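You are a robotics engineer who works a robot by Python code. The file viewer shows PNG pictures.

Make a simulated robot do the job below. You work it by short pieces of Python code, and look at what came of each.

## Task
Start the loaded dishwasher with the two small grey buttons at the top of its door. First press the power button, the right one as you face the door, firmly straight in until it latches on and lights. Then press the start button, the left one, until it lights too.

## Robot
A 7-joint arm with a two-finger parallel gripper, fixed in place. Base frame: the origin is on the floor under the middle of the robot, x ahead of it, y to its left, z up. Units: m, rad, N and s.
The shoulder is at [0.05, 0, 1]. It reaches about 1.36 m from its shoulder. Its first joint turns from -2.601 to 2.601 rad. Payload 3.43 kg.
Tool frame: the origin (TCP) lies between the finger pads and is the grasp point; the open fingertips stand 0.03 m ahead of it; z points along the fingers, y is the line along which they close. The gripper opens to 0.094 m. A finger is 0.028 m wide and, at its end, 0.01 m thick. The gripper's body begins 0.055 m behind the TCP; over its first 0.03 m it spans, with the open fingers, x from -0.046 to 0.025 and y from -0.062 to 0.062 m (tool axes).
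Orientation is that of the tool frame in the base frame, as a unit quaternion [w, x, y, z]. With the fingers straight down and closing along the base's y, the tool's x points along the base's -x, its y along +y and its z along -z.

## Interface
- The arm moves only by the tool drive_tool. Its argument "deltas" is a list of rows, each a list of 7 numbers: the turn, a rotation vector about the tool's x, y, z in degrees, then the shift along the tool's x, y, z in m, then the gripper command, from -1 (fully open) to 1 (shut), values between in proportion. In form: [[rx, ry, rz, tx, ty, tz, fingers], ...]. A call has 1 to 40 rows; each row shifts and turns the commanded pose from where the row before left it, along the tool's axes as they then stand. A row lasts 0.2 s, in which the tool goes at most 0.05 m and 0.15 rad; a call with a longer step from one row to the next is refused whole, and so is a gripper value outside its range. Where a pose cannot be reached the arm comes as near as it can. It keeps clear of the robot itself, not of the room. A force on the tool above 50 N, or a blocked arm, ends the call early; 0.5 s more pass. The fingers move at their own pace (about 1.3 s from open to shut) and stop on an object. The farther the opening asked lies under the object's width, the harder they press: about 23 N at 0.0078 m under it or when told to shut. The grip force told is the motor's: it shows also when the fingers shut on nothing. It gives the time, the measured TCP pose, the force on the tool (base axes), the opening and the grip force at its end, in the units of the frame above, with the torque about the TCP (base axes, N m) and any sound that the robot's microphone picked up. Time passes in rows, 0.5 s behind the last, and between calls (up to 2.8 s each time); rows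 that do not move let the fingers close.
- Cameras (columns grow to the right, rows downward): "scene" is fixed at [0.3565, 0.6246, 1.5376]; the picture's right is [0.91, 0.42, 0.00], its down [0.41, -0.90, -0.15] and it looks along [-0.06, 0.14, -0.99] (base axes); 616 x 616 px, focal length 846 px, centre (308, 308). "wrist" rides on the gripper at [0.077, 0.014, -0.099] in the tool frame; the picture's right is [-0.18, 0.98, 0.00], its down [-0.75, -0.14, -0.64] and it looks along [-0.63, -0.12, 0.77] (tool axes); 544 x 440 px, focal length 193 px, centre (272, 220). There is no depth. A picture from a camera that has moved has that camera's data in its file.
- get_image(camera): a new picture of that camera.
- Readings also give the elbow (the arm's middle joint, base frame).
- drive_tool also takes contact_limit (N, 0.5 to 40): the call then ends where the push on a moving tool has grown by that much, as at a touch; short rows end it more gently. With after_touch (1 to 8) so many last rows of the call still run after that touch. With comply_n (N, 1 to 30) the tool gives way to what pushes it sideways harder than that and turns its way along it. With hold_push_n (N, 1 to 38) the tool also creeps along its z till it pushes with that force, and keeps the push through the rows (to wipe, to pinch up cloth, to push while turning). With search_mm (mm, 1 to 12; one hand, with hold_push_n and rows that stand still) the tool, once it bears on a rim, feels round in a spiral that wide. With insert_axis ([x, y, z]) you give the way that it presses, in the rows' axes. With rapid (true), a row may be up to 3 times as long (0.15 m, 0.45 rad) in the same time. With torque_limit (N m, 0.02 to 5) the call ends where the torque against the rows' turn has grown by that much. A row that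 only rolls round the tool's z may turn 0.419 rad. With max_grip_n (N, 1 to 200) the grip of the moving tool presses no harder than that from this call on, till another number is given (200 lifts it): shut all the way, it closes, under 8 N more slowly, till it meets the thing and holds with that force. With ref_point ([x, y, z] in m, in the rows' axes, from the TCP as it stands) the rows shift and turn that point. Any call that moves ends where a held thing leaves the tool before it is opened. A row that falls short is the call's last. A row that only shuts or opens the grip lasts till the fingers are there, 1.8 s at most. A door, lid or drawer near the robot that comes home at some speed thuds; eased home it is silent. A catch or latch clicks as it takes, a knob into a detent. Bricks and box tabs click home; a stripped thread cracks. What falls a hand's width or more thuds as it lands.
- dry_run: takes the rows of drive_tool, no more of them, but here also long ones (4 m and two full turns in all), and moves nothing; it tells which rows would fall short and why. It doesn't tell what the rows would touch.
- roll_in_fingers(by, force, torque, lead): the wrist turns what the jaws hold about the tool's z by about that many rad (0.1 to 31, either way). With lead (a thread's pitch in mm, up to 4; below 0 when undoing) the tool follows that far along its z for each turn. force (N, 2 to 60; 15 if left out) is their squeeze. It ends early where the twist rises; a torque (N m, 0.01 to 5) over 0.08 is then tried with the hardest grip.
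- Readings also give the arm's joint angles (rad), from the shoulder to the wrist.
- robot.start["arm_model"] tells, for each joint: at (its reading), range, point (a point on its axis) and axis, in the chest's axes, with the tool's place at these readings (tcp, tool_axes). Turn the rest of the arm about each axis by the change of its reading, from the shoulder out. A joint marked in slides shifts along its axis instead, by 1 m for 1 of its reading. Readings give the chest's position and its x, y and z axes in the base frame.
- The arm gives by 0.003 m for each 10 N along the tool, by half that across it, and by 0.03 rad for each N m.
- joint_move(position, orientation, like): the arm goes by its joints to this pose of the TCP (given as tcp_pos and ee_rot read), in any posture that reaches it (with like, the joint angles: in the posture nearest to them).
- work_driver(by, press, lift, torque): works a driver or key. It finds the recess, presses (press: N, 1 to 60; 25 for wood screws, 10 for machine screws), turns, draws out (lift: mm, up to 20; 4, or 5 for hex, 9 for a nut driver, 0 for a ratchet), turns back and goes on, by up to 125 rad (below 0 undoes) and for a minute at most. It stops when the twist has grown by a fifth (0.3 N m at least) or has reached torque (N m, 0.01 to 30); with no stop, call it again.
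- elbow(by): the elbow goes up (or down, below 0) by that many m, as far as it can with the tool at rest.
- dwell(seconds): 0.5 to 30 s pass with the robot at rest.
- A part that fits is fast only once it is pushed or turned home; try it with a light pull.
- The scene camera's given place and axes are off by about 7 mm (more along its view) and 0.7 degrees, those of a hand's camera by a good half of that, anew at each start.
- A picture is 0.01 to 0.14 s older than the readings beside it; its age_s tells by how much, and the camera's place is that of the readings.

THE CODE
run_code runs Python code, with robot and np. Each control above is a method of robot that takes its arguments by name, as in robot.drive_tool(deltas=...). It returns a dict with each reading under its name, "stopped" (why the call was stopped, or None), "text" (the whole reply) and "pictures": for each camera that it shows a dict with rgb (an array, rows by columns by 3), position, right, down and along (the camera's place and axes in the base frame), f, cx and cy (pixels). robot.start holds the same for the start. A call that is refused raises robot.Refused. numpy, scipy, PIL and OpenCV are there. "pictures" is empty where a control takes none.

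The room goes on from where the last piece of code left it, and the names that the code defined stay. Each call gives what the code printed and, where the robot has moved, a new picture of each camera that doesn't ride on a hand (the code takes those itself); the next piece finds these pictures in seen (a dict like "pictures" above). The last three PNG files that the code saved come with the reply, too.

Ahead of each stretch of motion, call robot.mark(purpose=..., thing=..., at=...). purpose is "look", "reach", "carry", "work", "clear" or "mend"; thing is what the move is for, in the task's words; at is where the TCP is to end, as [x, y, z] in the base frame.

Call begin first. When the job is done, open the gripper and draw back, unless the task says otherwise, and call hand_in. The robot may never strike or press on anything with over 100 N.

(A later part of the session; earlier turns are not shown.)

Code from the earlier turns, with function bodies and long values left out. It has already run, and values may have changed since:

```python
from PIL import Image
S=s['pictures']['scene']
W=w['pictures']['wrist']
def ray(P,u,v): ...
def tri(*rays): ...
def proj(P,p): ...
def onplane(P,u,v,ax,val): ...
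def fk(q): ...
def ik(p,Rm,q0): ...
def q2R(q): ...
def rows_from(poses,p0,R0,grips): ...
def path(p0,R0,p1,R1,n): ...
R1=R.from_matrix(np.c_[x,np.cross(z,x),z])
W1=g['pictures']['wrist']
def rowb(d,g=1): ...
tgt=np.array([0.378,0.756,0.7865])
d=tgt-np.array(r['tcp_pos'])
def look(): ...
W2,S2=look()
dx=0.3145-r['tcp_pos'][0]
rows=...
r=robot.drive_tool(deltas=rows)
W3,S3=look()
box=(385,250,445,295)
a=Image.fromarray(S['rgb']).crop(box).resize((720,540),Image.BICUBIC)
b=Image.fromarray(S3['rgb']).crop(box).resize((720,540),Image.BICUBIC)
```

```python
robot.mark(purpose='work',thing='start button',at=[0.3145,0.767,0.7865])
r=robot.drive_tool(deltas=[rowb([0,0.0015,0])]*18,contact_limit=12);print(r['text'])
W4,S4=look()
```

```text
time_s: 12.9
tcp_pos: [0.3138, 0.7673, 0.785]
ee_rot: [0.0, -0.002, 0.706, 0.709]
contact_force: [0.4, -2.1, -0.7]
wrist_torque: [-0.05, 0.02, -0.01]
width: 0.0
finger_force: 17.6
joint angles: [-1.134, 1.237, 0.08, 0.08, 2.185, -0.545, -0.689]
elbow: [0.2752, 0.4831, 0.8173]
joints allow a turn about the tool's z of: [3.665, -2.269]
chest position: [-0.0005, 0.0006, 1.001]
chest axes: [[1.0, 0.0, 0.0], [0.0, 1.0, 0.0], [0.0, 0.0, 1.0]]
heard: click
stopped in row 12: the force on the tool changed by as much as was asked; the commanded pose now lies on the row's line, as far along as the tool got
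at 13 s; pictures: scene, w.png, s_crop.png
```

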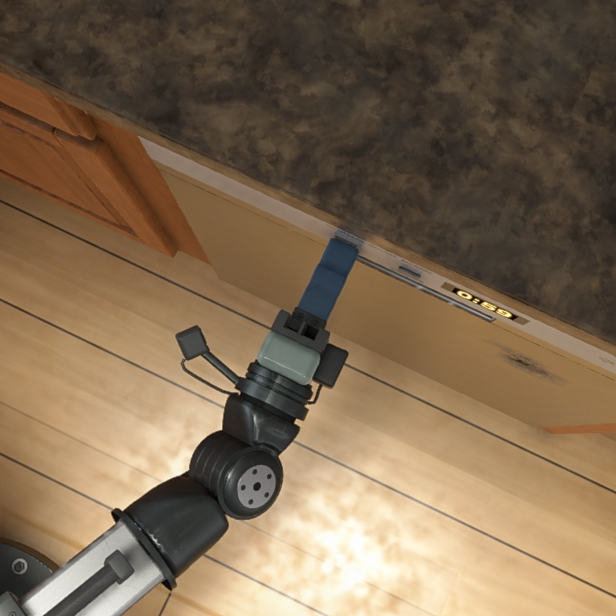

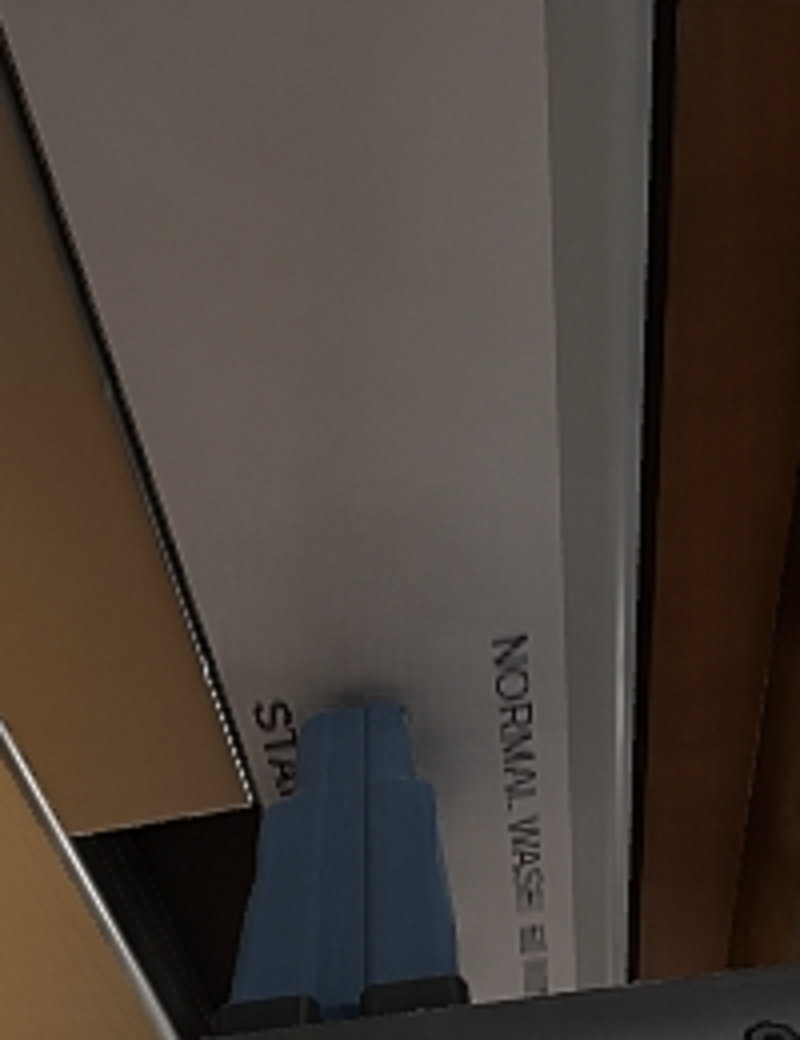

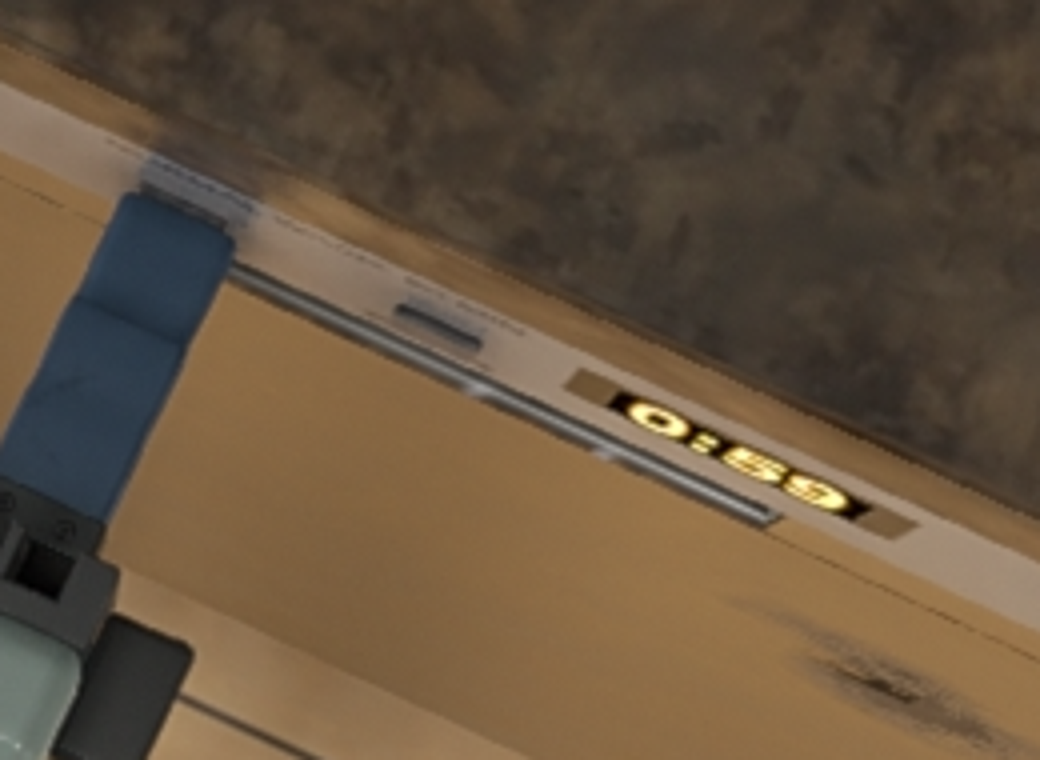

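```python
rows=[rowb([0,dy,0],g) for dy,g in ((-0.008,1),(-0.016,1),(-0.022,-1),(-0.024,-1),(-0.022,-1),(-0.016,-1),(-0.010,-1),(-0.004,-1))]
dr=robot.dry_run(deltas=rows)['text'];print(dr)
if 'every row is in reach' in dr:
    robot.mark(purpose='clear',thing='start button',at=[0.314,0.645,0.785])
    r=robot.drive_tool(deltas=rows);print(r['text'])
W5,S5=look()
```

```text
every row is in reach
time_s: 17.4
tcp_pos: [0.3143, 0.6437, 0.7837]
ee_rot: [0.0, -0.002, 0.705, 0.709]
contact_force: [-0.2, -0.1, -0.5]
wrist_torque: [0.01, -0.01, -0.02]
width: 0.0939
finger_force: 0.0
joint angles: [-1.035, 1.175, 0.03, 0.03, 2.152, -0.66, -0.693]
elbow: [0.2681, 0.3637, 0.8217]
joints allow a turn about the tool's z of: [3.665, -2.269]
chest position: [-0.0005, 0.0006, 1.001]
chest axes: [[1.0, 0.0, 0.0], [0.0, 1.0, 0.0], [0.0, 0.0, 1.0]]
at 18 s; pictures: scene, w.png, s_crop.png
```

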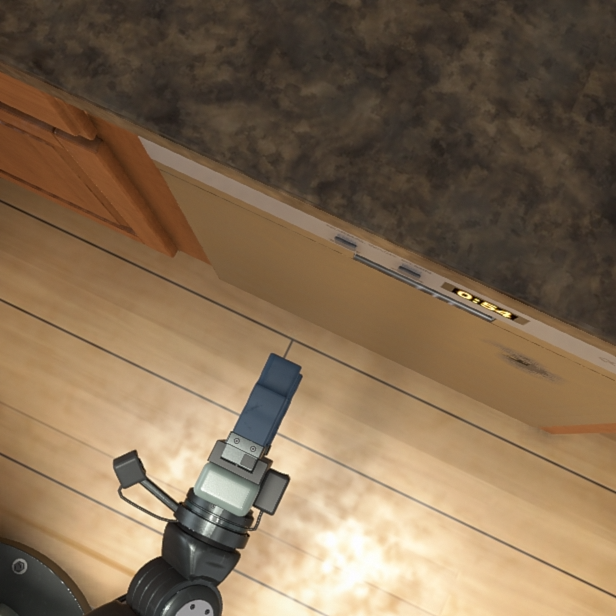

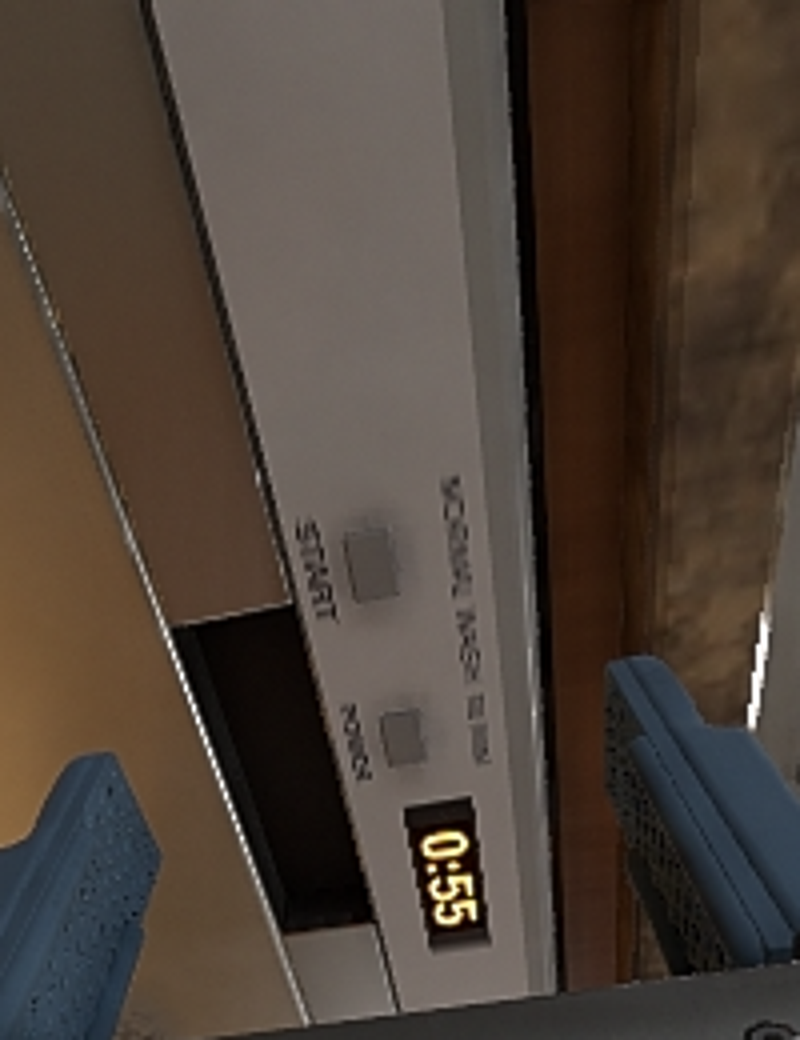

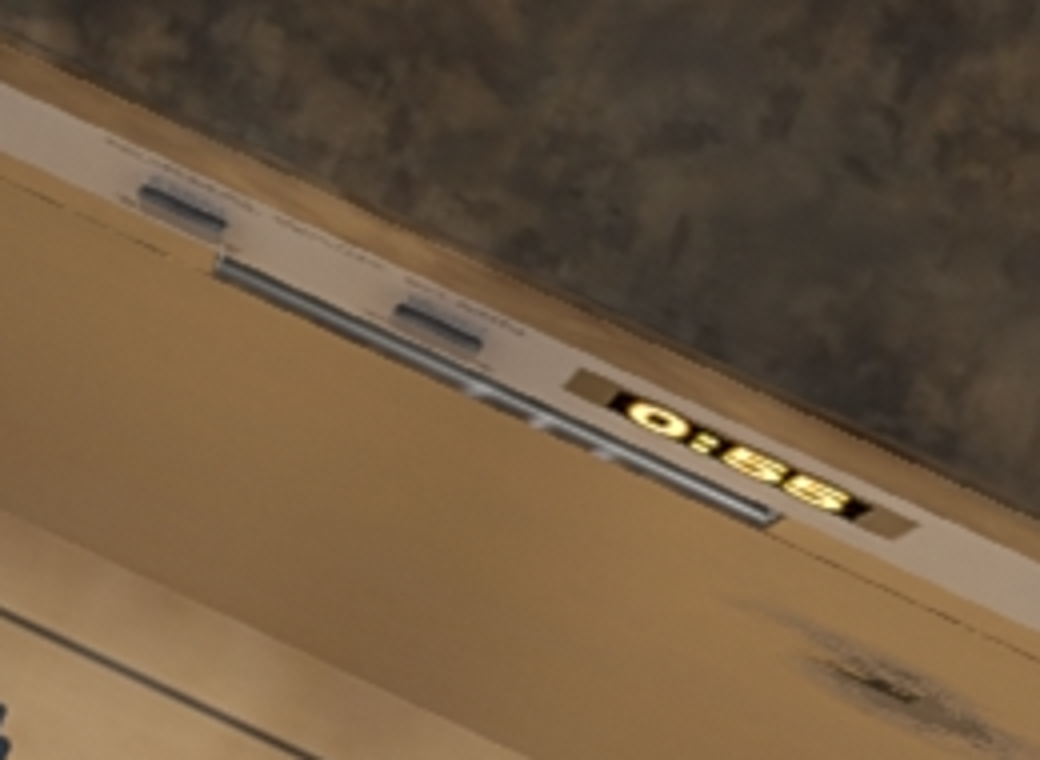

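Request:
hand_in()

```text
Handed in.
```

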